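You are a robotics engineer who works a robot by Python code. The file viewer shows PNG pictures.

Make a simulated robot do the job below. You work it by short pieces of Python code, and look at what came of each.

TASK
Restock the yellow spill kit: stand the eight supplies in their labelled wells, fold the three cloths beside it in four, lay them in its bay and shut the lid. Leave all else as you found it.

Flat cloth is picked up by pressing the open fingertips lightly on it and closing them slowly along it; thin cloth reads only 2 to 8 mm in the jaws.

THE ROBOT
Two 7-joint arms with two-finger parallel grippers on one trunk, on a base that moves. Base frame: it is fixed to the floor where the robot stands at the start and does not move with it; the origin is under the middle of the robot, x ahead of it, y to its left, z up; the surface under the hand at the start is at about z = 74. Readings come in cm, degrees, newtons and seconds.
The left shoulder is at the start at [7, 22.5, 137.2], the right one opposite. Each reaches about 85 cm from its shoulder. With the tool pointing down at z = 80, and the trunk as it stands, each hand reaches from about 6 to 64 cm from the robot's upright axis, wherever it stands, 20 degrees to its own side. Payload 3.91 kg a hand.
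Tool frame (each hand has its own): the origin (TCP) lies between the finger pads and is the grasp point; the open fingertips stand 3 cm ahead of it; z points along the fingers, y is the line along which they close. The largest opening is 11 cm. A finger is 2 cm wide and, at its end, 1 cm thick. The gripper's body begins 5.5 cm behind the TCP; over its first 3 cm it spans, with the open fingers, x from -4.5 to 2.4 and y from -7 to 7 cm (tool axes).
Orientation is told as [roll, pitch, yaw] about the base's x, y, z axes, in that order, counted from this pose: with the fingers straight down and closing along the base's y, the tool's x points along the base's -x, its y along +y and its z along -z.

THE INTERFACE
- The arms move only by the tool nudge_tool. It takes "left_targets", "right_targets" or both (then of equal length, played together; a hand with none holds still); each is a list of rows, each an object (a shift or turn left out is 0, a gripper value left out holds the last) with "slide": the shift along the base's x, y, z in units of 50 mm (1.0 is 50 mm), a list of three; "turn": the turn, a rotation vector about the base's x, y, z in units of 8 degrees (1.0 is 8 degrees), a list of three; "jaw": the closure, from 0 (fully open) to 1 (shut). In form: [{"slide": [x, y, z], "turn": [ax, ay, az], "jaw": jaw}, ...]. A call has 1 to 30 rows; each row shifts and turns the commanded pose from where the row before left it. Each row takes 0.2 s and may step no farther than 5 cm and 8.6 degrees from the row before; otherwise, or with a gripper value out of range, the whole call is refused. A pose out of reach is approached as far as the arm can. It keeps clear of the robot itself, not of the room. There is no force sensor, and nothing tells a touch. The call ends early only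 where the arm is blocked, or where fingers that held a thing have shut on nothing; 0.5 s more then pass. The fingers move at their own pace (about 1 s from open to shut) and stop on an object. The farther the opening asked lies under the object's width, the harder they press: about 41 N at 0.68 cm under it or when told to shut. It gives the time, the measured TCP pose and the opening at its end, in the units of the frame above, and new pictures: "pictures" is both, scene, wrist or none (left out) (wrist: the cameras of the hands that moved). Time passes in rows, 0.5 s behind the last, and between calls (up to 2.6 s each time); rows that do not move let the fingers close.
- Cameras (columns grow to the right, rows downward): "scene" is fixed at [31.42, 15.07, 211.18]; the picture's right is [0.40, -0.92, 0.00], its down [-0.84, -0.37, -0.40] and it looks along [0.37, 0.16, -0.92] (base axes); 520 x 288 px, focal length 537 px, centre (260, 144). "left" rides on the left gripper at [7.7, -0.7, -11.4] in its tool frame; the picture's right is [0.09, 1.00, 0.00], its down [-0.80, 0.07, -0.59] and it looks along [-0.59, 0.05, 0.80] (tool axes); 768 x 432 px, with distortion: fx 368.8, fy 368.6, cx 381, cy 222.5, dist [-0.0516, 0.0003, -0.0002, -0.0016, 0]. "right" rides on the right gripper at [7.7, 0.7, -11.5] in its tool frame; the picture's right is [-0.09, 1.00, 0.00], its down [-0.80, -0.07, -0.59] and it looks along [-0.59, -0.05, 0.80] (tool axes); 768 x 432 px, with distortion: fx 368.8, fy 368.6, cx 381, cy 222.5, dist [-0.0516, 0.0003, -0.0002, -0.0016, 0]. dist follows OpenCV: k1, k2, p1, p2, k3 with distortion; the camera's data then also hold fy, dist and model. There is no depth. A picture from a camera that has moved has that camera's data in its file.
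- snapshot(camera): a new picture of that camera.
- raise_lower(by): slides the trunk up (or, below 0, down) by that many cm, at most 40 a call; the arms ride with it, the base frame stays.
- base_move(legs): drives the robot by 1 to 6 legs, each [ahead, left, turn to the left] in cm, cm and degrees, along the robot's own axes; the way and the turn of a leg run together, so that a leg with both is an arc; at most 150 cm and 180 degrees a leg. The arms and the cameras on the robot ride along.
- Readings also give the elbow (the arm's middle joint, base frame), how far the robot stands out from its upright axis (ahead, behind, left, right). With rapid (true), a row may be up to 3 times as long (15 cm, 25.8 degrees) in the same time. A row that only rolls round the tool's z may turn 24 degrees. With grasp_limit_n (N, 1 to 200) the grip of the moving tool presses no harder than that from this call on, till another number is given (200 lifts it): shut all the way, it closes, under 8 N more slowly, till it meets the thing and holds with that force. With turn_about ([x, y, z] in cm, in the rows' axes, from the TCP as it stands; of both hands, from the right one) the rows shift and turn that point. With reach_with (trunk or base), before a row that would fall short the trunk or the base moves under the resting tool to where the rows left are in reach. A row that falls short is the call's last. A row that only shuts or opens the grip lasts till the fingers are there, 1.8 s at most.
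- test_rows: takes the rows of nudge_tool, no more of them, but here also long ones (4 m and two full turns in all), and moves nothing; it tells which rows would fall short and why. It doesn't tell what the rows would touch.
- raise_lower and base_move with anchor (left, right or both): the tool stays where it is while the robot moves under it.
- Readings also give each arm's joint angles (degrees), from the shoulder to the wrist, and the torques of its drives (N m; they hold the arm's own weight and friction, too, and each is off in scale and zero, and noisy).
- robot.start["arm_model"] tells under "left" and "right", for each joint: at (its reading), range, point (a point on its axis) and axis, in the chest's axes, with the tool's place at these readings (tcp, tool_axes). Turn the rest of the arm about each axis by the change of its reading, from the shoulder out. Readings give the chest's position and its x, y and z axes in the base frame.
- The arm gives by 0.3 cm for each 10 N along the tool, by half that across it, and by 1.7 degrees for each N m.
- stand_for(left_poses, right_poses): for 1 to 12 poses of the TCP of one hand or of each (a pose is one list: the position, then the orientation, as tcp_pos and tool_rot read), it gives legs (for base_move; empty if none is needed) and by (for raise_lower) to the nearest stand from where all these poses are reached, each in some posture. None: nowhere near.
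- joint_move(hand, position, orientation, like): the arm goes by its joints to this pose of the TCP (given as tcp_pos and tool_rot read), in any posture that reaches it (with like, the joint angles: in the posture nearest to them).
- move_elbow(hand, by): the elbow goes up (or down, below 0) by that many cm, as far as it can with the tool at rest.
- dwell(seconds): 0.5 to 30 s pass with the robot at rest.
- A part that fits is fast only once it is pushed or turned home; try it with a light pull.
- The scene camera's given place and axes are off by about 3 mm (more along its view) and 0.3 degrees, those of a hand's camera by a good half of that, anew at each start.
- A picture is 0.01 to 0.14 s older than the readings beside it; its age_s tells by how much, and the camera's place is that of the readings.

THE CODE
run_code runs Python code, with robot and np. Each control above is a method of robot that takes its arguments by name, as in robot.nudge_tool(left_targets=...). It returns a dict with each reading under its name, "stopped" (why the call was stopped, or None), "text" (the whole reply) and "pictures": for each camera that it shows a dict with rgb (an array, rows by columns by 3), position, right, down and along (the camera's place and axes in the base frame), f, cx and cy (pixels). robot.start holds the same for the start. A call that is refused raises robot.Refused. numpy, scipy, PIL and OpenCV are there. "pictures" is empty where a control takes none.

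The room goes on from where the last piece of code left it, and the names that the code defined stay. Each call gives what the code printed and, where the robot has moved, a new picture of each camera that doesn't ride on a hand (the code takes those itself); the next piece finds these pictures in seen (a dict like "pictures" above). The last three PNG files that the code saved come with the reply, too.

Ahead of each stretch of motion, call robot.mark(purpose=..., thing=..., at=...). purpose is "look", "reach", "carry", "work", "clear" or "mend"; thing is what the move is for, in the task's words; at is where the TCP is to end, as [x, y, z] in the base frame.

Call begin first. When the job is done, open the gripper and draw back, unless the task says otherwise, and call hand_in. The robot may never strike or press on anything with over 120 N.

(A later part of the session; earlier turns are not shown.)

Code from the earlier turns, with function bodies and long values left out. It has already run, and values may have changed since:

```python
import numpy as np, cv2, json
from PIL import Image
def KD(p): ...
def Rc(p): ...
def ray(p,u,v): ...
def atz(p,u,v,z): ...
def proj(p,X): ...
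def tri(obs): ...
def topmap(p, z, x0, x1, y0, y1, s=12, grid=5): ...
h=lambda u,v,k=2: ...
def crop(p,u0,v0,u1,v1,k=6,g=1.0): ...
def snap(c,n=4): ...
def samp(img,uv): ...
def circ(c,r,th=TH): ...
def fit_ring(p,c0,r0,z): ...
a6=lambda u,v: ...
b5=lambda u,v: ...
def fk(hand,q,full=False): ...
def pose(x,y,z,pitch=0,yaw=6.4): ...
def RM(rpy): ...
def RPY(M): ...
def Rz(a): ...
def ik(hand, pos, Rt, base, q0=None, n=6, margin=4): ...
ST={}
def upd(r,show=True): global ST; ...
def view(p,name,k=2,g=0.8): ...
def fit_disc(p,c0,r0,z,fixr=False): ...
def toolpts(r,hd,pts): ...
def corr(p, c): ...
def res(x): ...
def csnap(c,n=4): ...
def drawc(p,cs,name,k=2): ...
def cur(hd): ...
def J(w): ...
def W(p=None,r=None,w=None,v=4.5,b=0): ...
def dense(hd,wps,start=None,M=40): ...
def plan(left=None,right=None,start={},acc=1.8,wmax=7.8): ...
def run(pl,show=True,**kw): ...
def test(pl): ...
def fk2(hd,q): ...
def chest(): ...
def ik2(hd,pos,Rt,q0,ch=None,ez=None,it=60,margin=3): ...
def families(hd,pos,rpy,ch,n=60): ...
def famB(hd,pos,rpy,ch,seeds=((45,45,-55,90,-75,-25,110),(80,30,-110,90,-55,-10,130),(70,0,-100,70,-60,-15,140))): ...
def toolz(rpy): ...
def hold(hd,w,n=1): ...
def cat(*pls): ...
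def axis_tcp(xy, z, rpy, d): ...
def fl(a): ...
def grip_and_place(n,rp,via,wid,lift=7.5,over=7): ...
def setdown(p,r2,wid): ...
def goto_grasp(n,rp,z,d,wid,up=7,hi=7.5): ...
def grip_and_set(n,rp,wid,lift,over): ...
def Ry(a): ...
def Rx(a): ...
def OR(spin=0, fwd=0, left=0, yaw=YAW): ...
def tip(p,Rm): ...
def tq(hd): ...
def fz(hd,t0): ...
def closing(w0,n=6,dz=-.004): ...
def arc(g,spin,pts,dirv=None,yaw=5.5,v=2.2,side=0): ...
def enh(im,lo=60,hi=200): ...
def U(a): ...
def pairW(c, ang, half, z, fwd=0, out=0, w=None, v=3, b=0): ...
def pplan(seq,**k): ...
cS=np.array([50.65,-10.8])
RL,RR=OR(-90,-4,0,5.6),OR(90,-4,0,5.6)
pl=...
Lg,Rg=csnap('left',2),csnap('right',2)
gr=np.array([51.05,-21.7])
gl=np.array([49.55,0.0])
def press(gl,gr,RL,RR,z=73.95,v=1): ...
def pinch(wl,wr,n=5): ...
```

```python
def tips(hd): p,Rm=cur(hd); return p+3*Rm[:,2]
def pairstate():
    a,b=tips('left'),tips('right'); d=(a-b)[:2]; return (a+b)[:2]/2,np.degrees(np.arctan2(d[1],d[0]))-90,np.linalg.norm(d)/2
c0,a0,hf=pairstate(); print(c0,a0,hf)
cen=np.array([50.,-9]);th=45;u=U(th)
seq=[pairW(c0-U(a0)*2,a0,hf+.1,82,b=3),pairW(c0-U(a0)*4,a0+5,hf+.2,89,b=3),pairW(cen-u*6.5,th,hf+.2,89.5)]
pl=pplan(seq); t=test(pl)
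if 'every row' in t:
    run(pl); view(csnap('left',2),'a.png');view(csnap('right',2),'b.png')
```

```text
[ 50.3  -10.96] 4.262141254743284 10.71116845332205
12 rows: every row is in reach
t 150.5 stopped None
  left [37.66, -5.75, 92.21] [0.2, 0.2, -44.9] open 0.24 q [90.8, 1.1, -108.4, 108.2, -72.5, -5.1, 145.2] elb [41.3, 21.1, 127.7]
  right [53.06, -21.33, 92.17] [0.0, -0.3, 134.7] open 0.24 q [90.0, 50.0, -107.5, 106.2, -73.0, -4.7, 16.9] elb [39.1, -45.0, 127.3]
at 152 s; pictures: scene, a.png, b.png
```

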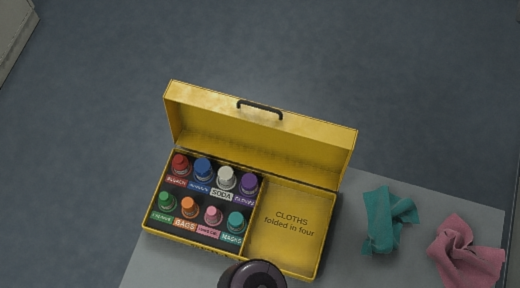

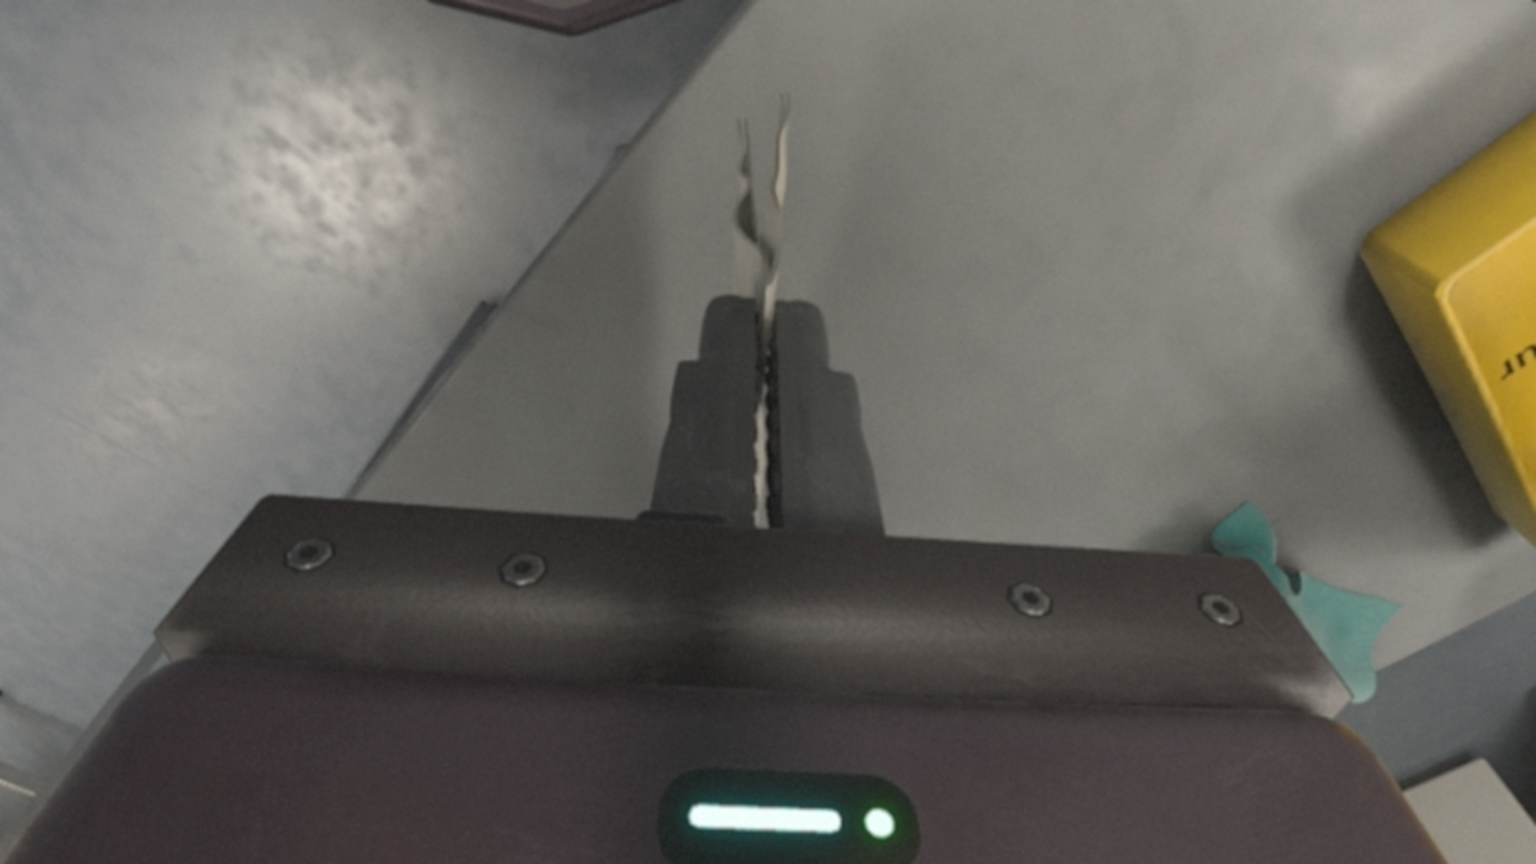

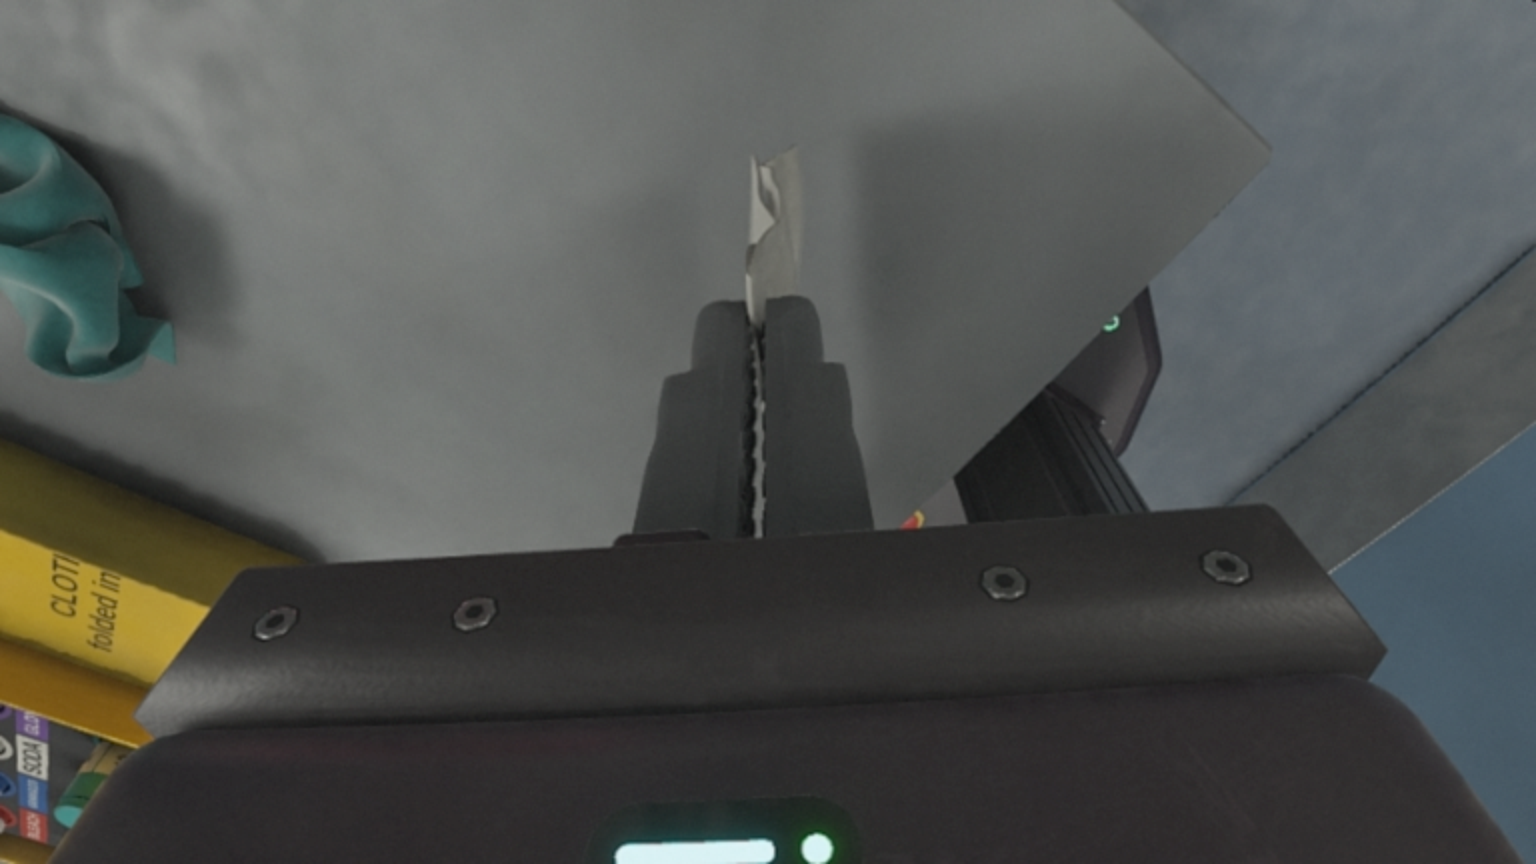

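```python
H=hf+.2
seq=[pairW(cen-u*4.7,th,H,85.8,-3,v=2,b=1),pairW(cen+u*5,th,H,76.8,-15,v=2.2,b=1),pairW(cen+u*6.8,th,H,75.0,-18,v=1.5)]
pl=pplan(seq); t=test(pplan(seq+[pairW(cen+u*7.5,th,H,80,-8)]))
if 'every row' in t:
    run(pl,False); run({'left_targets':[{'jaw':J(2.2)}],'right_targets':[{'jaw':J(2.2)}]},False)
    run(pplan([pairW(cen+u*7.8,th,H,78,-12,v=1.5,b=1),pairW(cen+u*5,th-5,H,83,0,v=3)]))
    Lh,Rh=csnap('left',3),csnap('right',3); view(Lh,'a.png');view(Rh,'b.png')
```

```text
14 rows: right hand would fall short: row 11 (row 11: joint 3 at its end (1 is at the shoulder); short by 0.8 cm and 1.0 degrees; another posture of the arm reaches the last pose; with reach_with the robot looks for a place from which the rows are in reach)
at 152 s; pictures: scene
```

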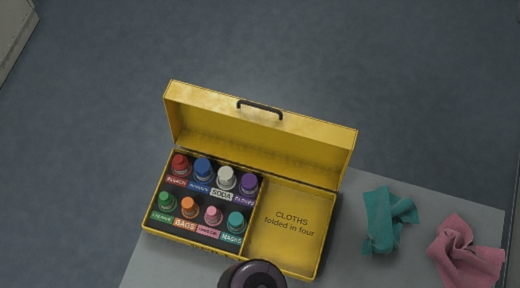

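```python
cen=np.array([49.6,-9.6])
seq=[pairW(cen-u*4.7,th,H,85.8,-3,v=2,b=1),pairW(cen+u*5,th,H,76.8,-11,v=2.2,b=1),pairW(cen+u*6.8,th,H,74.9,-13,v=1.5)]
out=[pairW(cen+u*8.0,th,H,77.5,-6,v=1.5,b=1),pairW(cen+u*5,th-5,H,83,0,v=3)]
pl=pplan(seq); t=test(pplan(seq+out))
if 'every row' in t:
    run(pl,False); run({'left_targets':[{'jaw':J(2.2)}],'right_targets':[{'jaw':J(2.2)}]},False)
    run(pplan(out))
    Lh,Rh=csnap('left',3),csnap('right',3); view(Lh,'a.png');view(Rh,'b.png')
```

```text
16 rows: every row is in reach
t 158.6 stopped None
  left [46.17, 2.36, 85.99] [-0.1, 0.1, -50.0] open 2.14 q [90.3, 12.0, -118.7, 98.3, -61.6, -3.9, 119.1] elb [40.3, 26.9, 126.3]
  right [60.18, -14.4, 85.94] [0.3, -0.2, 130.4] open 2.24 q [82.3, 29.8, -106.3, 79.4, -69.1, -2.8, 15.8] elb [44.1, -35.9, 123.0]
at 159 s; pictures: scene, a.png, b.png
```

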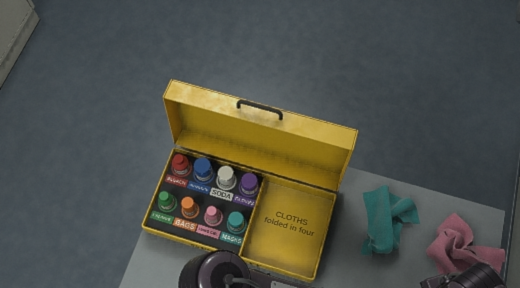

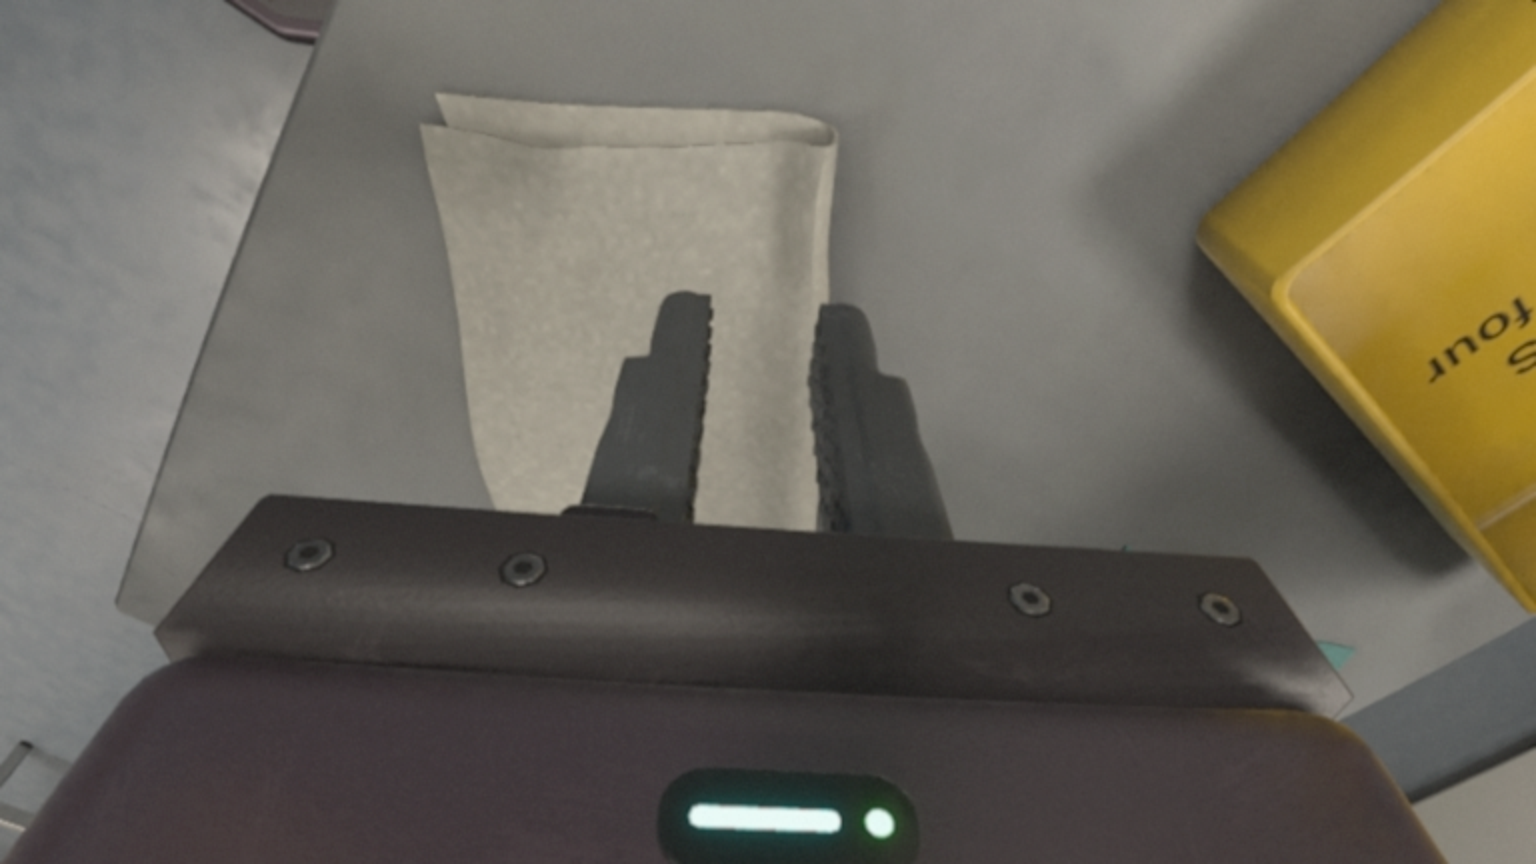

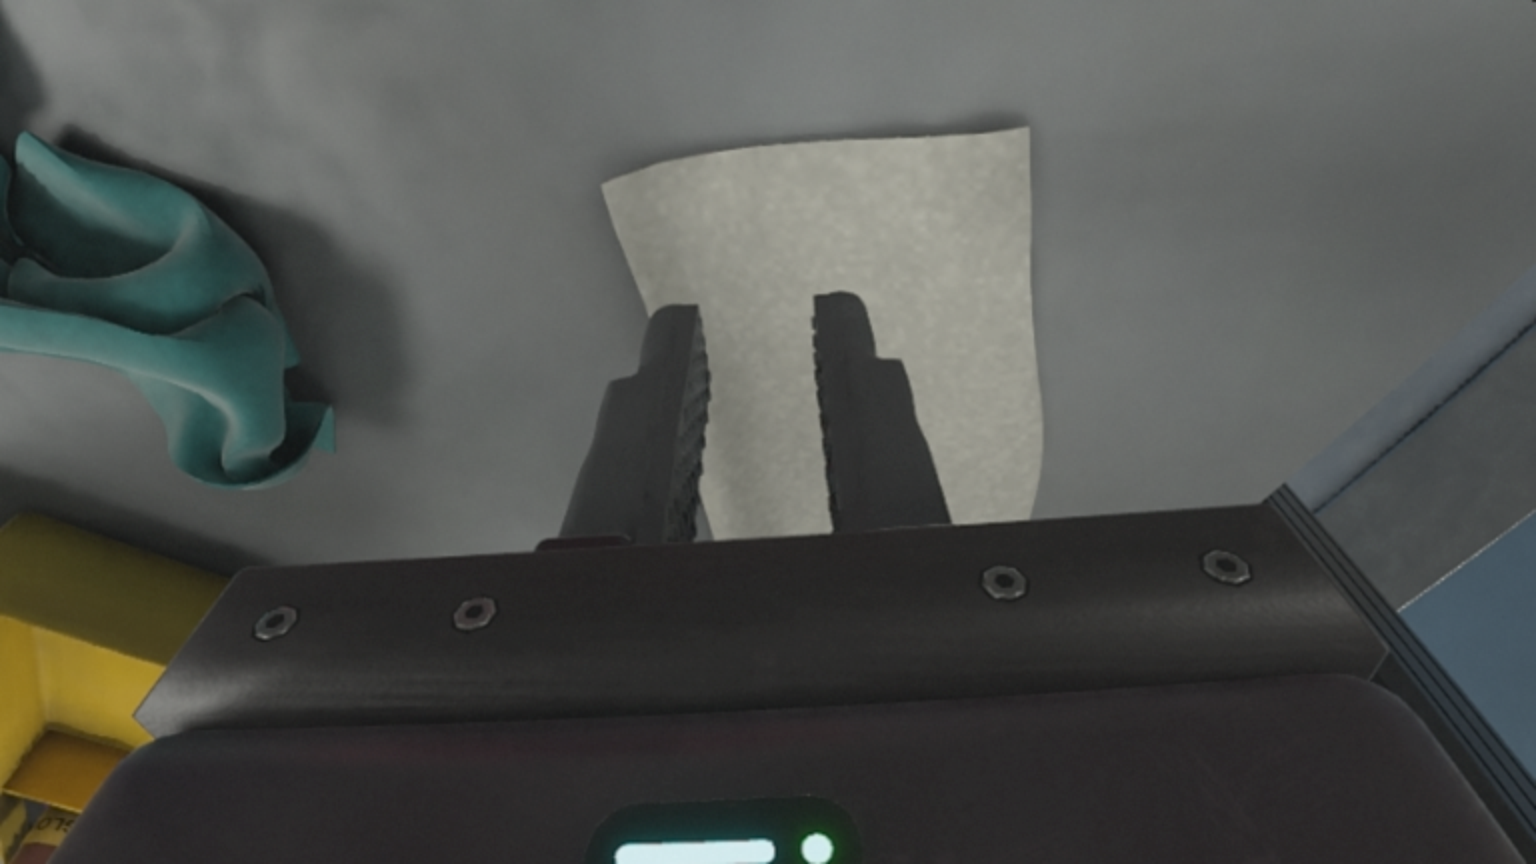

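```python
def toolmask(p,hd):
    m=np.ones(p['rgb'].shape[:2],np.uint8)
    poly={'left':[(0,880),(150,620),(265,485),(1260,550),(1360,690),(1536,880)],'right':[(0,880),(125,700),(235,560),(1275,495),(1400,650),(1536,880)]}[hd]
    cv2.fillPoly(m,[np.array(poly,np.int32)//2],0); return m
def duo(pl_,pr_,z,x0,x1,y0,y1,s=22,g=.8):
    ims=[]
    for p,hd in((pl_,'left'),(pr_,'right')):
        q=dict(p); q['rgb']=((255*(p['rgb']/255.)**g)*toolmask(p,hd)[...,None]).astype(np.uint8); ims.append(topmap(q,z,x0,x1,y0,y1,s=s))
    im=Image.new('RGB',(ims[0].width*2+6,ims[0].height)); im.paste(ims[0],(0,0)); im.paste(ims[1],(ims[0].width+6,0)); return im
duo(Lh,Rh,74.35,33,67,-26,8).save('a.png')
for nm,p,uv,z in(('L bottom corner',Lh,(435,94),74.15),('L top corner',Lh,(420,125),74.3),('L spine',Lh,(836,135),74.5),('R corner',Rh,(1029,127),74.3),('R spine',Rh,(602,185),74.5)): print(nm,atz(p,*h(*uv),z))
```

```text
L bottom corner [36.67 -2.14 74.15]
L top corner [36.83 -3.17 74.3 ]
L spine [45.95  5.5  74.5 ]
R corner [ 54.83 -21.2   74.3 ]
R spine [ 64.37 -12.33  74.5 ]
at 159 s; pictures: a.png
```

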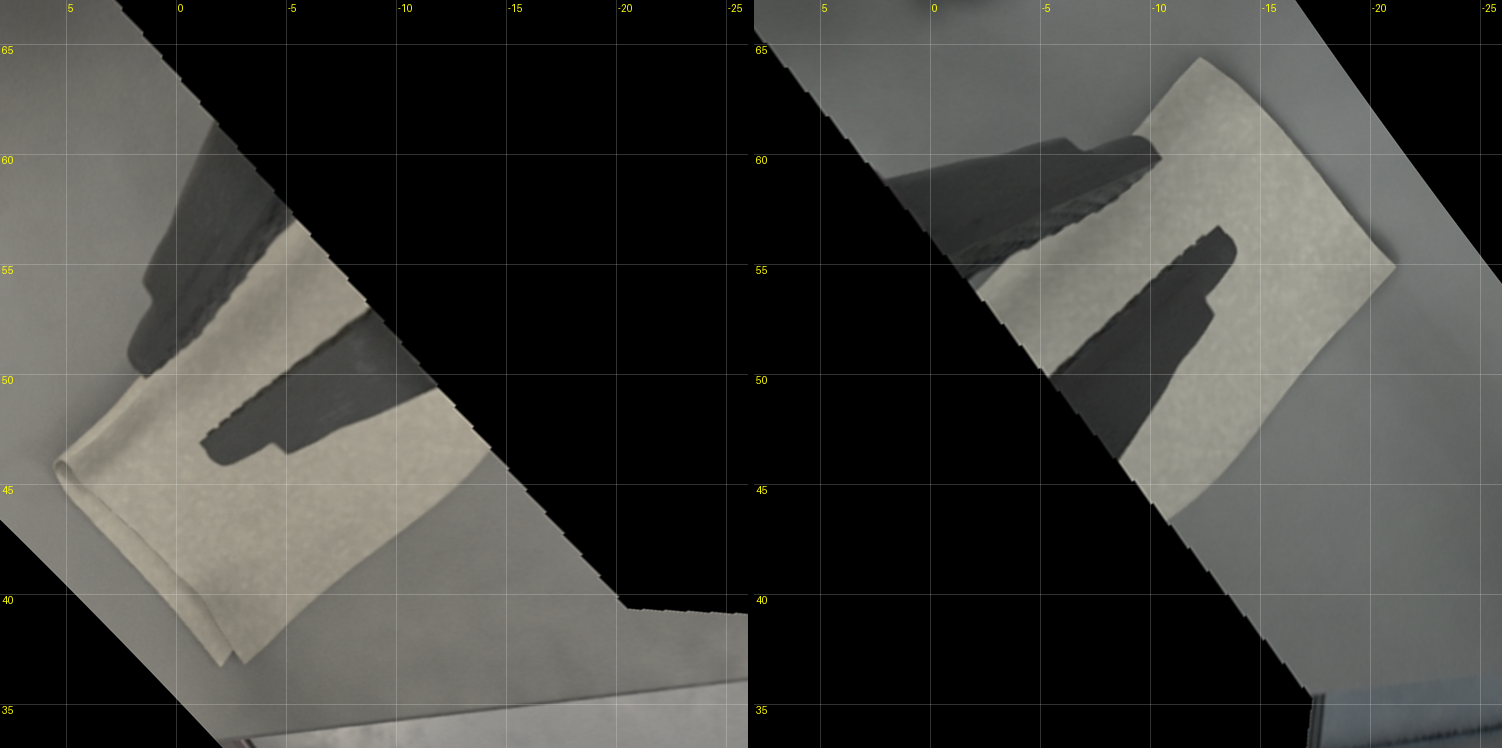

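```python
KA=6.8; kx,ky=U(KA),U(KA+90); K0=np.array([56.7,12.05])   # bay's front right rim corner
def bay(a,b): return K0+kx*a+ky*b
print(bay(0,0),bay(22.8,0),bay(0,19),bay(11.4,9.5))
c2=np.array([50.15,-7.82])+U(41.4)*.35; a2=-48.6; H2=4.6
pre=[pairW(c2,a2,H2+.3,79,0,5,4.5)]
for bx,by in((12,2),(13,6),(14,10)):
    d=np.array([6.76-bx,-3.85-by])
    seq=pre+[pairW(c2,a2,H2,74.2,0,4),pairW(c2,a2,H2,90,0,10),pairW(c2,KA,H2,94,10,10),pairW(bay(18,9.5)+d,KA,H2,93,20,10),pairW(bay(17,9.5)+d,KA,H2,86,20,10),pairW(bay(6.5,9.5)+d,KA,H2,75.2,18,10),pairW(bay(5,9.5)+d,KA,H2,83,10,10)]
    print(bx,by);test(pplan(seq))
```

```text
[56.7  12.05] [79.34 14.75] [54.45 30.92] [66.89 22.83]
12 2
48 rows: every row is in reach
13 6
47 rows: every row is in reach
14 10
46 rows: every row is in reach
at 159 s; pictures: scene
```

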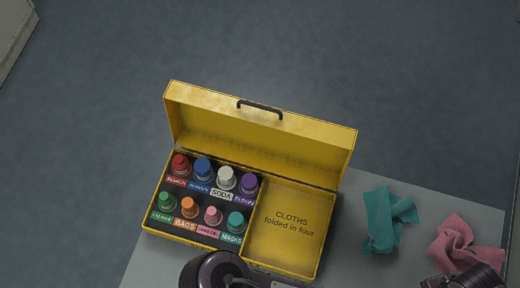

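```python
robot.mark(purpose='work',thing='white cloth',at=fl([*c2,77.2]))
seq=[pairW(c2+[1.5,.5],-5,7.5,81,0,3,4.5,v=4,b=3),pairW(c2,a2,H2,78,0,4,b=1.5),pairW(c2,a2,H2,75.3,0,4,v=1.5)]
pl=pplan(seq); t=test(pl); assert 'every row' in t
run(pl,False)
def ppress(c,a,H,z,fwd=0,out=0):
    t0={hd:tq(hd) for hd in('left','right')}
    run(pplan([pairW(c,a,H,z,fwd,out,v=1)]),False)
    print('press',[(tips(hd).round(2),fz(hd,t0[hd])) for hd in t0],ST['stopped'])
ppress(c2,a2,H2,74.03,0,4)
Li,Ri=csnap('left',2),csnap('right',2)
def both(pl_,pr_,name,k=1.0,g=.8,crop=(100,0,668,290)):
    ims=[]
    for p in(pl_,pr_):
        a=(255*(p['rgb']/255.)**g).astype(np.uint8)[crop[1]:crop[3],crop[0]:crop[2]]; ims.append(Image.fromarray(a).resize((int(a.shape[1]*k*1.4),int(a.shape[0]*k*1.4)),Image.BICUBIC))
    im=Image.new('RGB',(ims[0].width*2+6,ims[0].height)); im.paste(ims[0],(0,0)); im.paste(ims[1],(ims[0].width+6,0)); im.save(name)
both(Li,Ri,'a.png')
pinch(4.5,4.5,6)
view(csnap('left',2),'b.png');view(csnap('right',2),'c.png')
```

```text
15 rows: every row is in reach
press [(array([53.94, -4.51, 74.29]), 4.0), (array([ 46.98, -10.61,  74.25]), 7.9)] None
pinch 0.2 0.95 3.8 None
at 167 s; pictures: scene, a.png, b.png, c.png
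```

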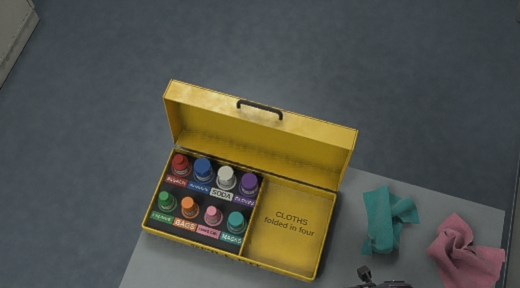

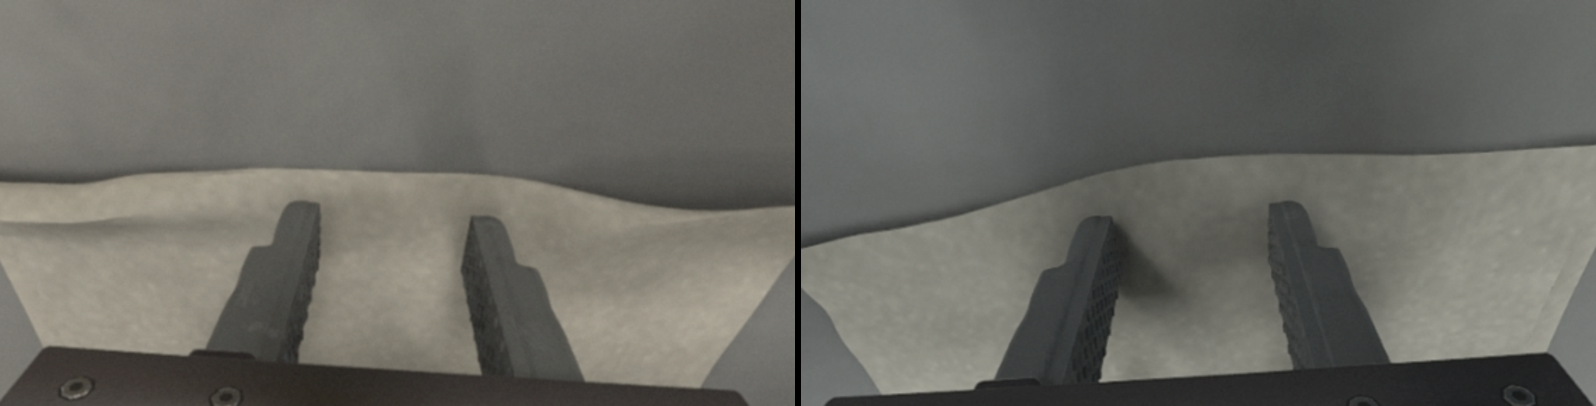

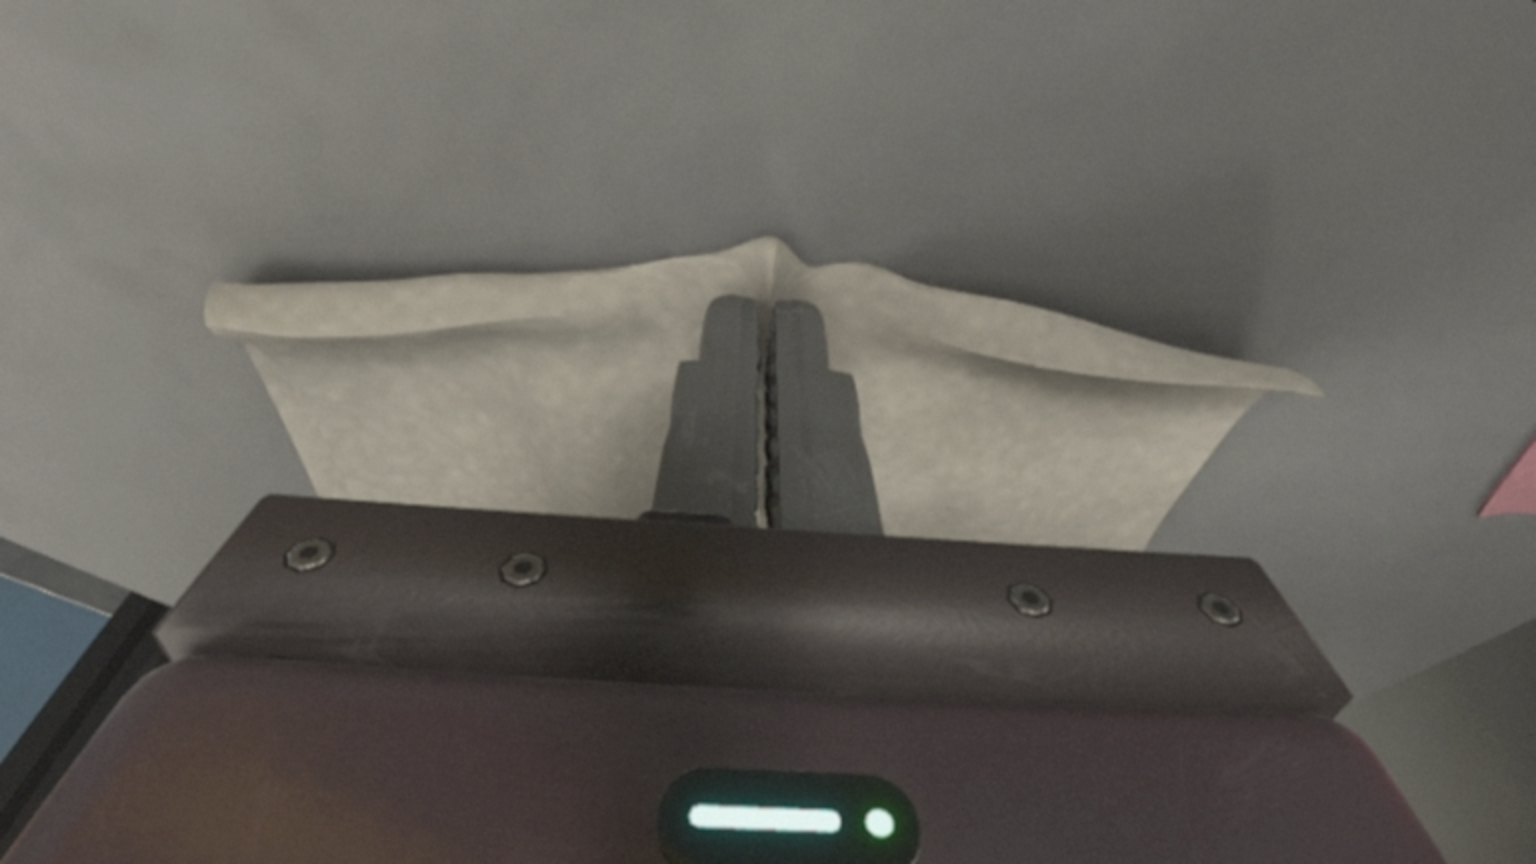

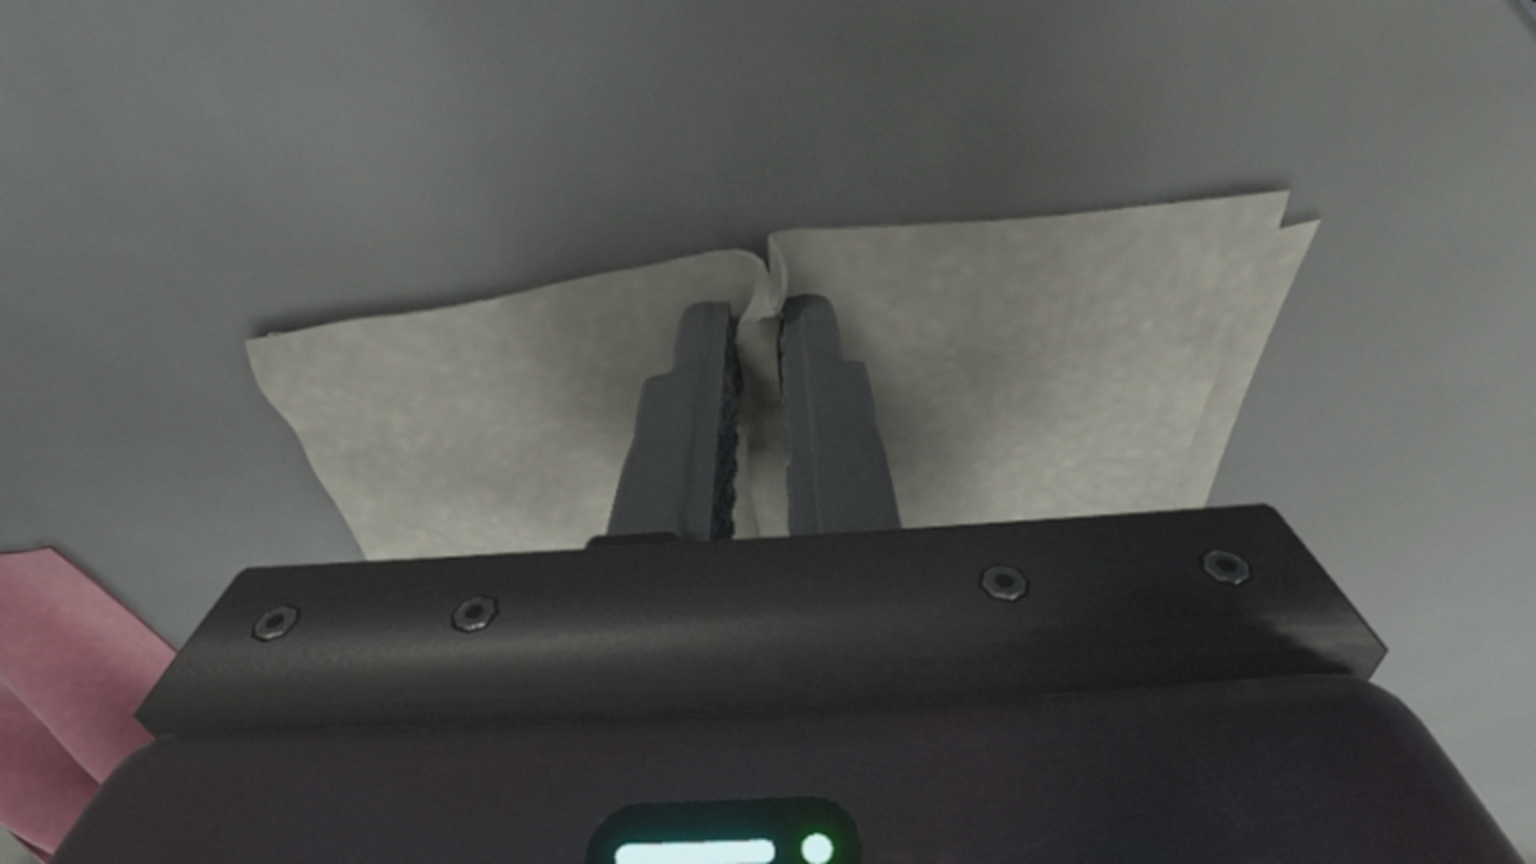

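```python
r=robot.snapshot(camera='right'); print(r['left_opening'],r['right_opening'])
c0,a0,hf=pairstate(); print(c0,a0,hf)
robot.mark(purpose='work',thing='white cloth',at=fl([*c2,91]))
pl=pplan([pairW(c2,a2,H2,79.5,0,6,0,v=1.5)])
run(pl,grasp_limit_n=40)
view(csnap('left',2),'b.png');view(csnap('right',2),'c.png')
```

```text
Traceback (most recent call last):
  File "code44", line 2, in <module>
    r=robot.snapshot(camera='right'); print(r['left_opening'],r['right_opening'])
                                            ~^^^^^^^^^^^^^^^^
KeyError: 'left_opening'
at 167 s; pictures: none, as the robot has not moved
```

```python
c0,a0,hf=pairstate(); print(c0,a0,hf)
robot.mark(purpose='work',thing='white cloth',at=fl([*c2,91]))
pl=pplan([pairW(c2,a2,H2,74.6,0,4,0,v=.2),pairW(c2,a2,H2,79.5,0,6,0,v=1.5)])
run(pl,grasp_limit_n=40)
view(csnap('left',2),'b.png');view(csnap('right',2),'c.png')
```

```text
[50.51 -7.55] -49.37399795886178 4.5493770052940725
t 168.3 stopped None
  left [54.05, -4.33, 82.27] [-0.5, -6.2, -138.5] open 0.2 q [83.5, -5.3, -120.9, 63.5, -58.2, 12.8, 18.1] elb [41.0, 17.9, 122.8]
  right [46.72, -10.87, 82.18] [0.1, -5.6, 41.4] open 0.68 q [62.9, 38.5, -94.3, 105.2, -68.5, -28.5, 116.0] elb [39.8, -40.2, 115.8]
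at 168 s; pictures: scene, b.png, c.png
```

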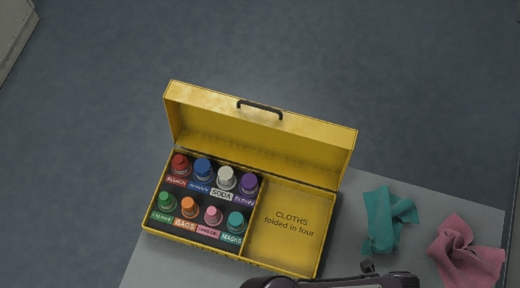

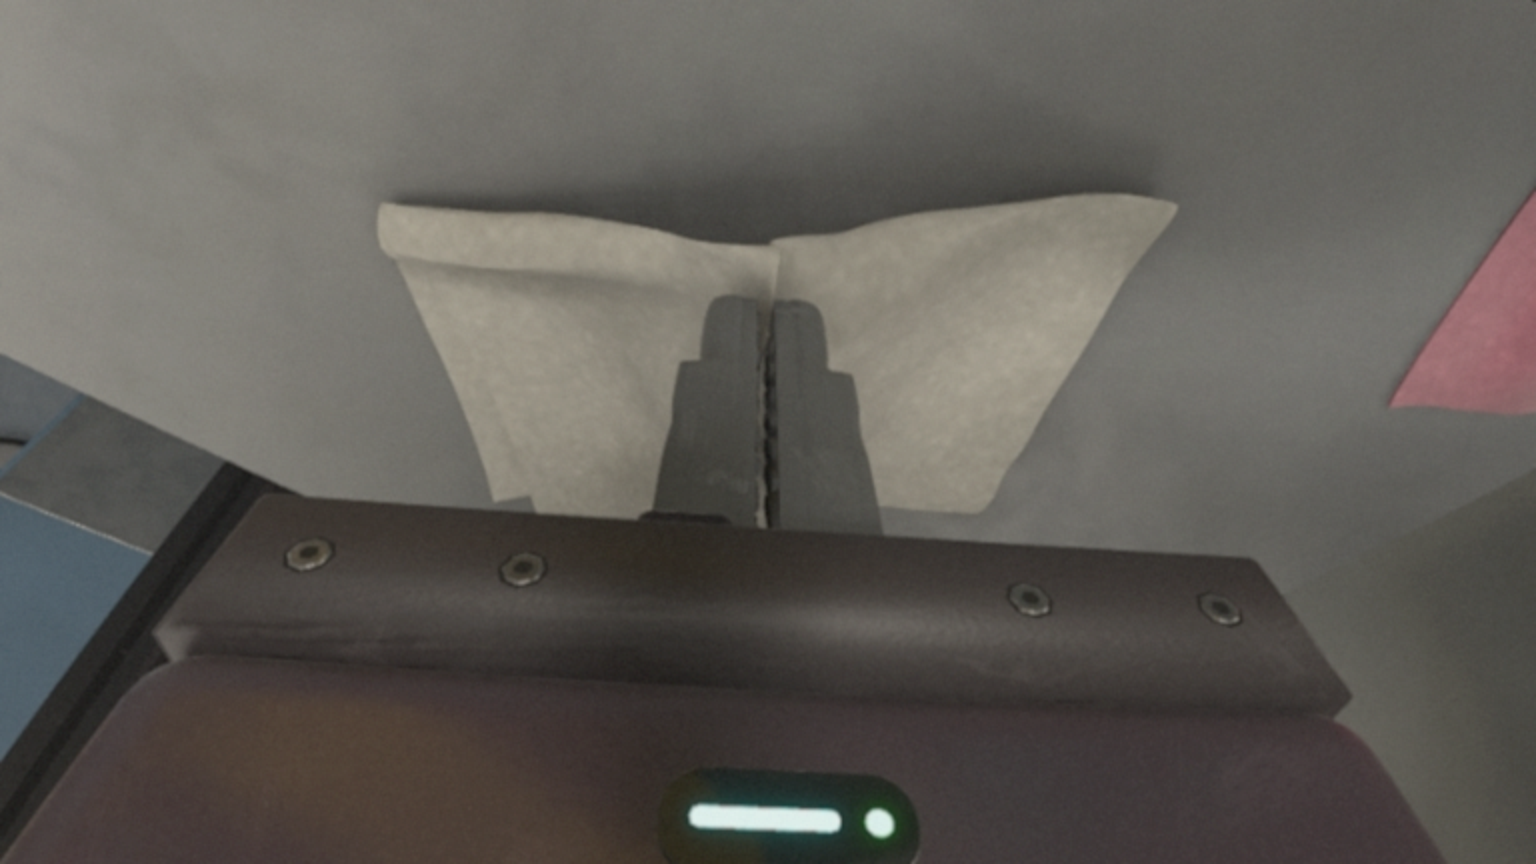

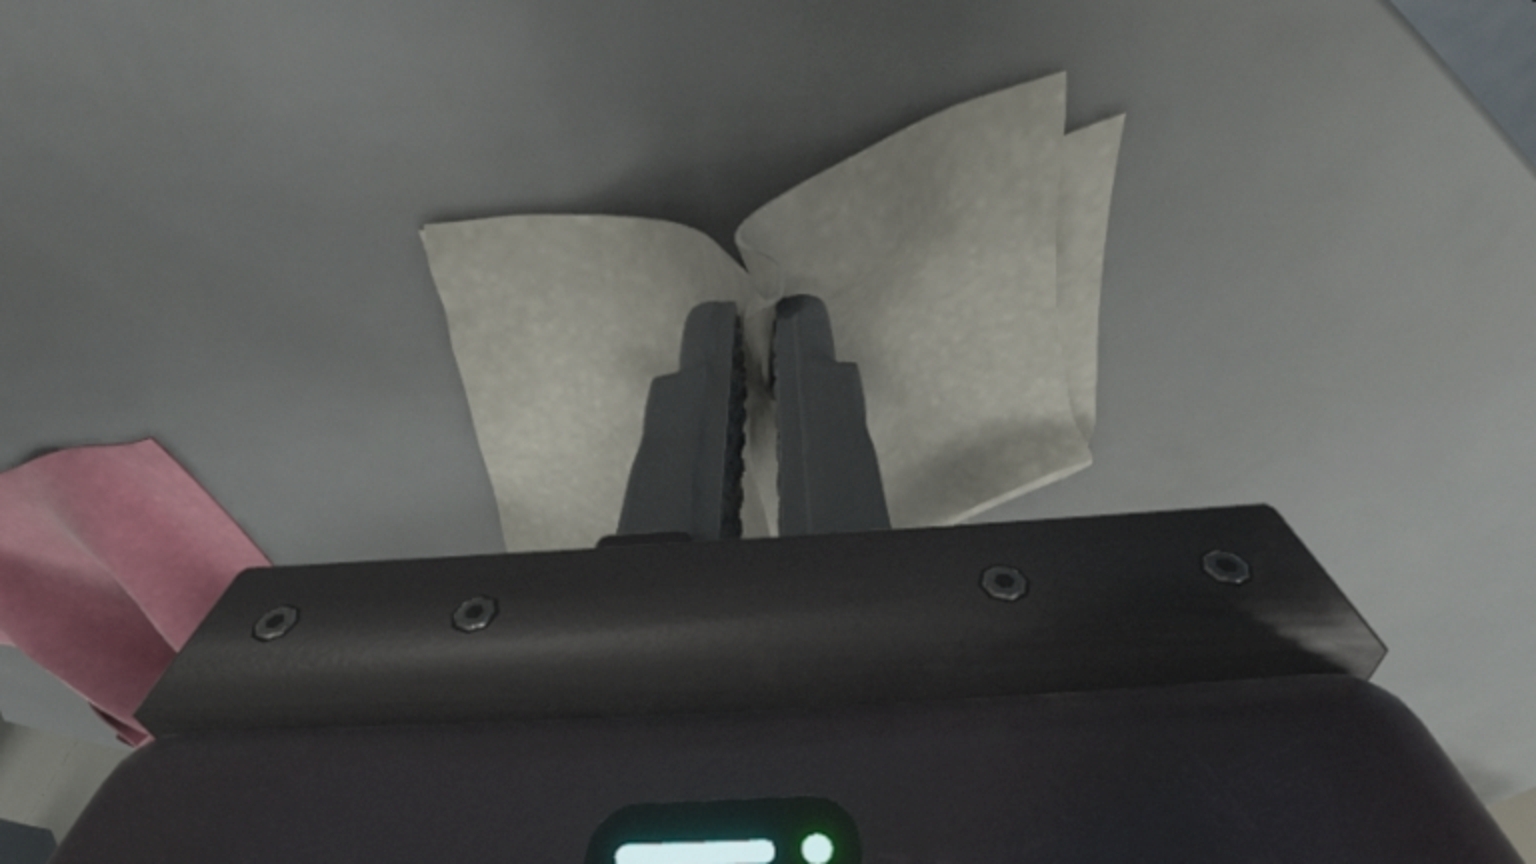

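```python
robot.mark(purpose='carry',thing='white cloth',at=fl([*bay(6.5,9.5),78]))
pl=pplan([pairW(c2,a2,H2,89,0,9,v=3,b=3),pairW(c2+[0,1.5],(a2+KA)/2,H2,92.5,5,10,v=3,b=2),pairW(c2+[1,4],KA,H2,93.5,12,10,v=3)]); t=test(pl); assert 'every row' in t
run(pl,False); both(csnap('left',2),csnap('right',2),'a.png')
upd(robot.base_move(legs=[[7,7,0]])); print(ST['robot x, y, heading'])
pl=pplan([pairW(bay(17.5,9.5),KA,H2,93.5,20,10,v=3)]); t=test(pl); assert 'every row' in t
run(pl); view(csnap('left',2),'b.png');view(csnap('right',2),'c.png')
```

```text
13 rows: every row is in reach
t 173.8 stopped None
  left [56.47, 9.3, 96.39] [12.2, -10.0, -83.3] open 0.2 q [92.9, 24.3, -102.7, 110.1, -67.3, -13.2, 85.5] elb [44.4, 40.5, 128.1]
  right [57.67, -0.93, 96.38] [-12.0, -10.0, 97.0] open 0.34 q [90.4, 42.4, -100.6, 117.5, -67.5, -13.5, 72.8] elb [47.8, -34.0, 126.9]
[12.86, 3.98, 6.4]
10 rows: every row is in reach
t 176.6 stopped None
  left [71.36, 28.51, 96.26] [20.1, -9.8, -83.1] open 0.2 q [94.5, 41.8, -107.8, 88.4, -54.5, -5.1, 48.8] elb [39.0, 47.9, 128.3]
  right [72.54, 18.42, 96.29] [-20.0, -10.1, 96.8] open 0.34 q [89.0, 0.5, -100.8, 62.2, -61.6, -9.1, 62.5] elb [52.0, -12.9, 126.1]
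at 178 s; pictures: scene, a.png, b.png, c.png
```

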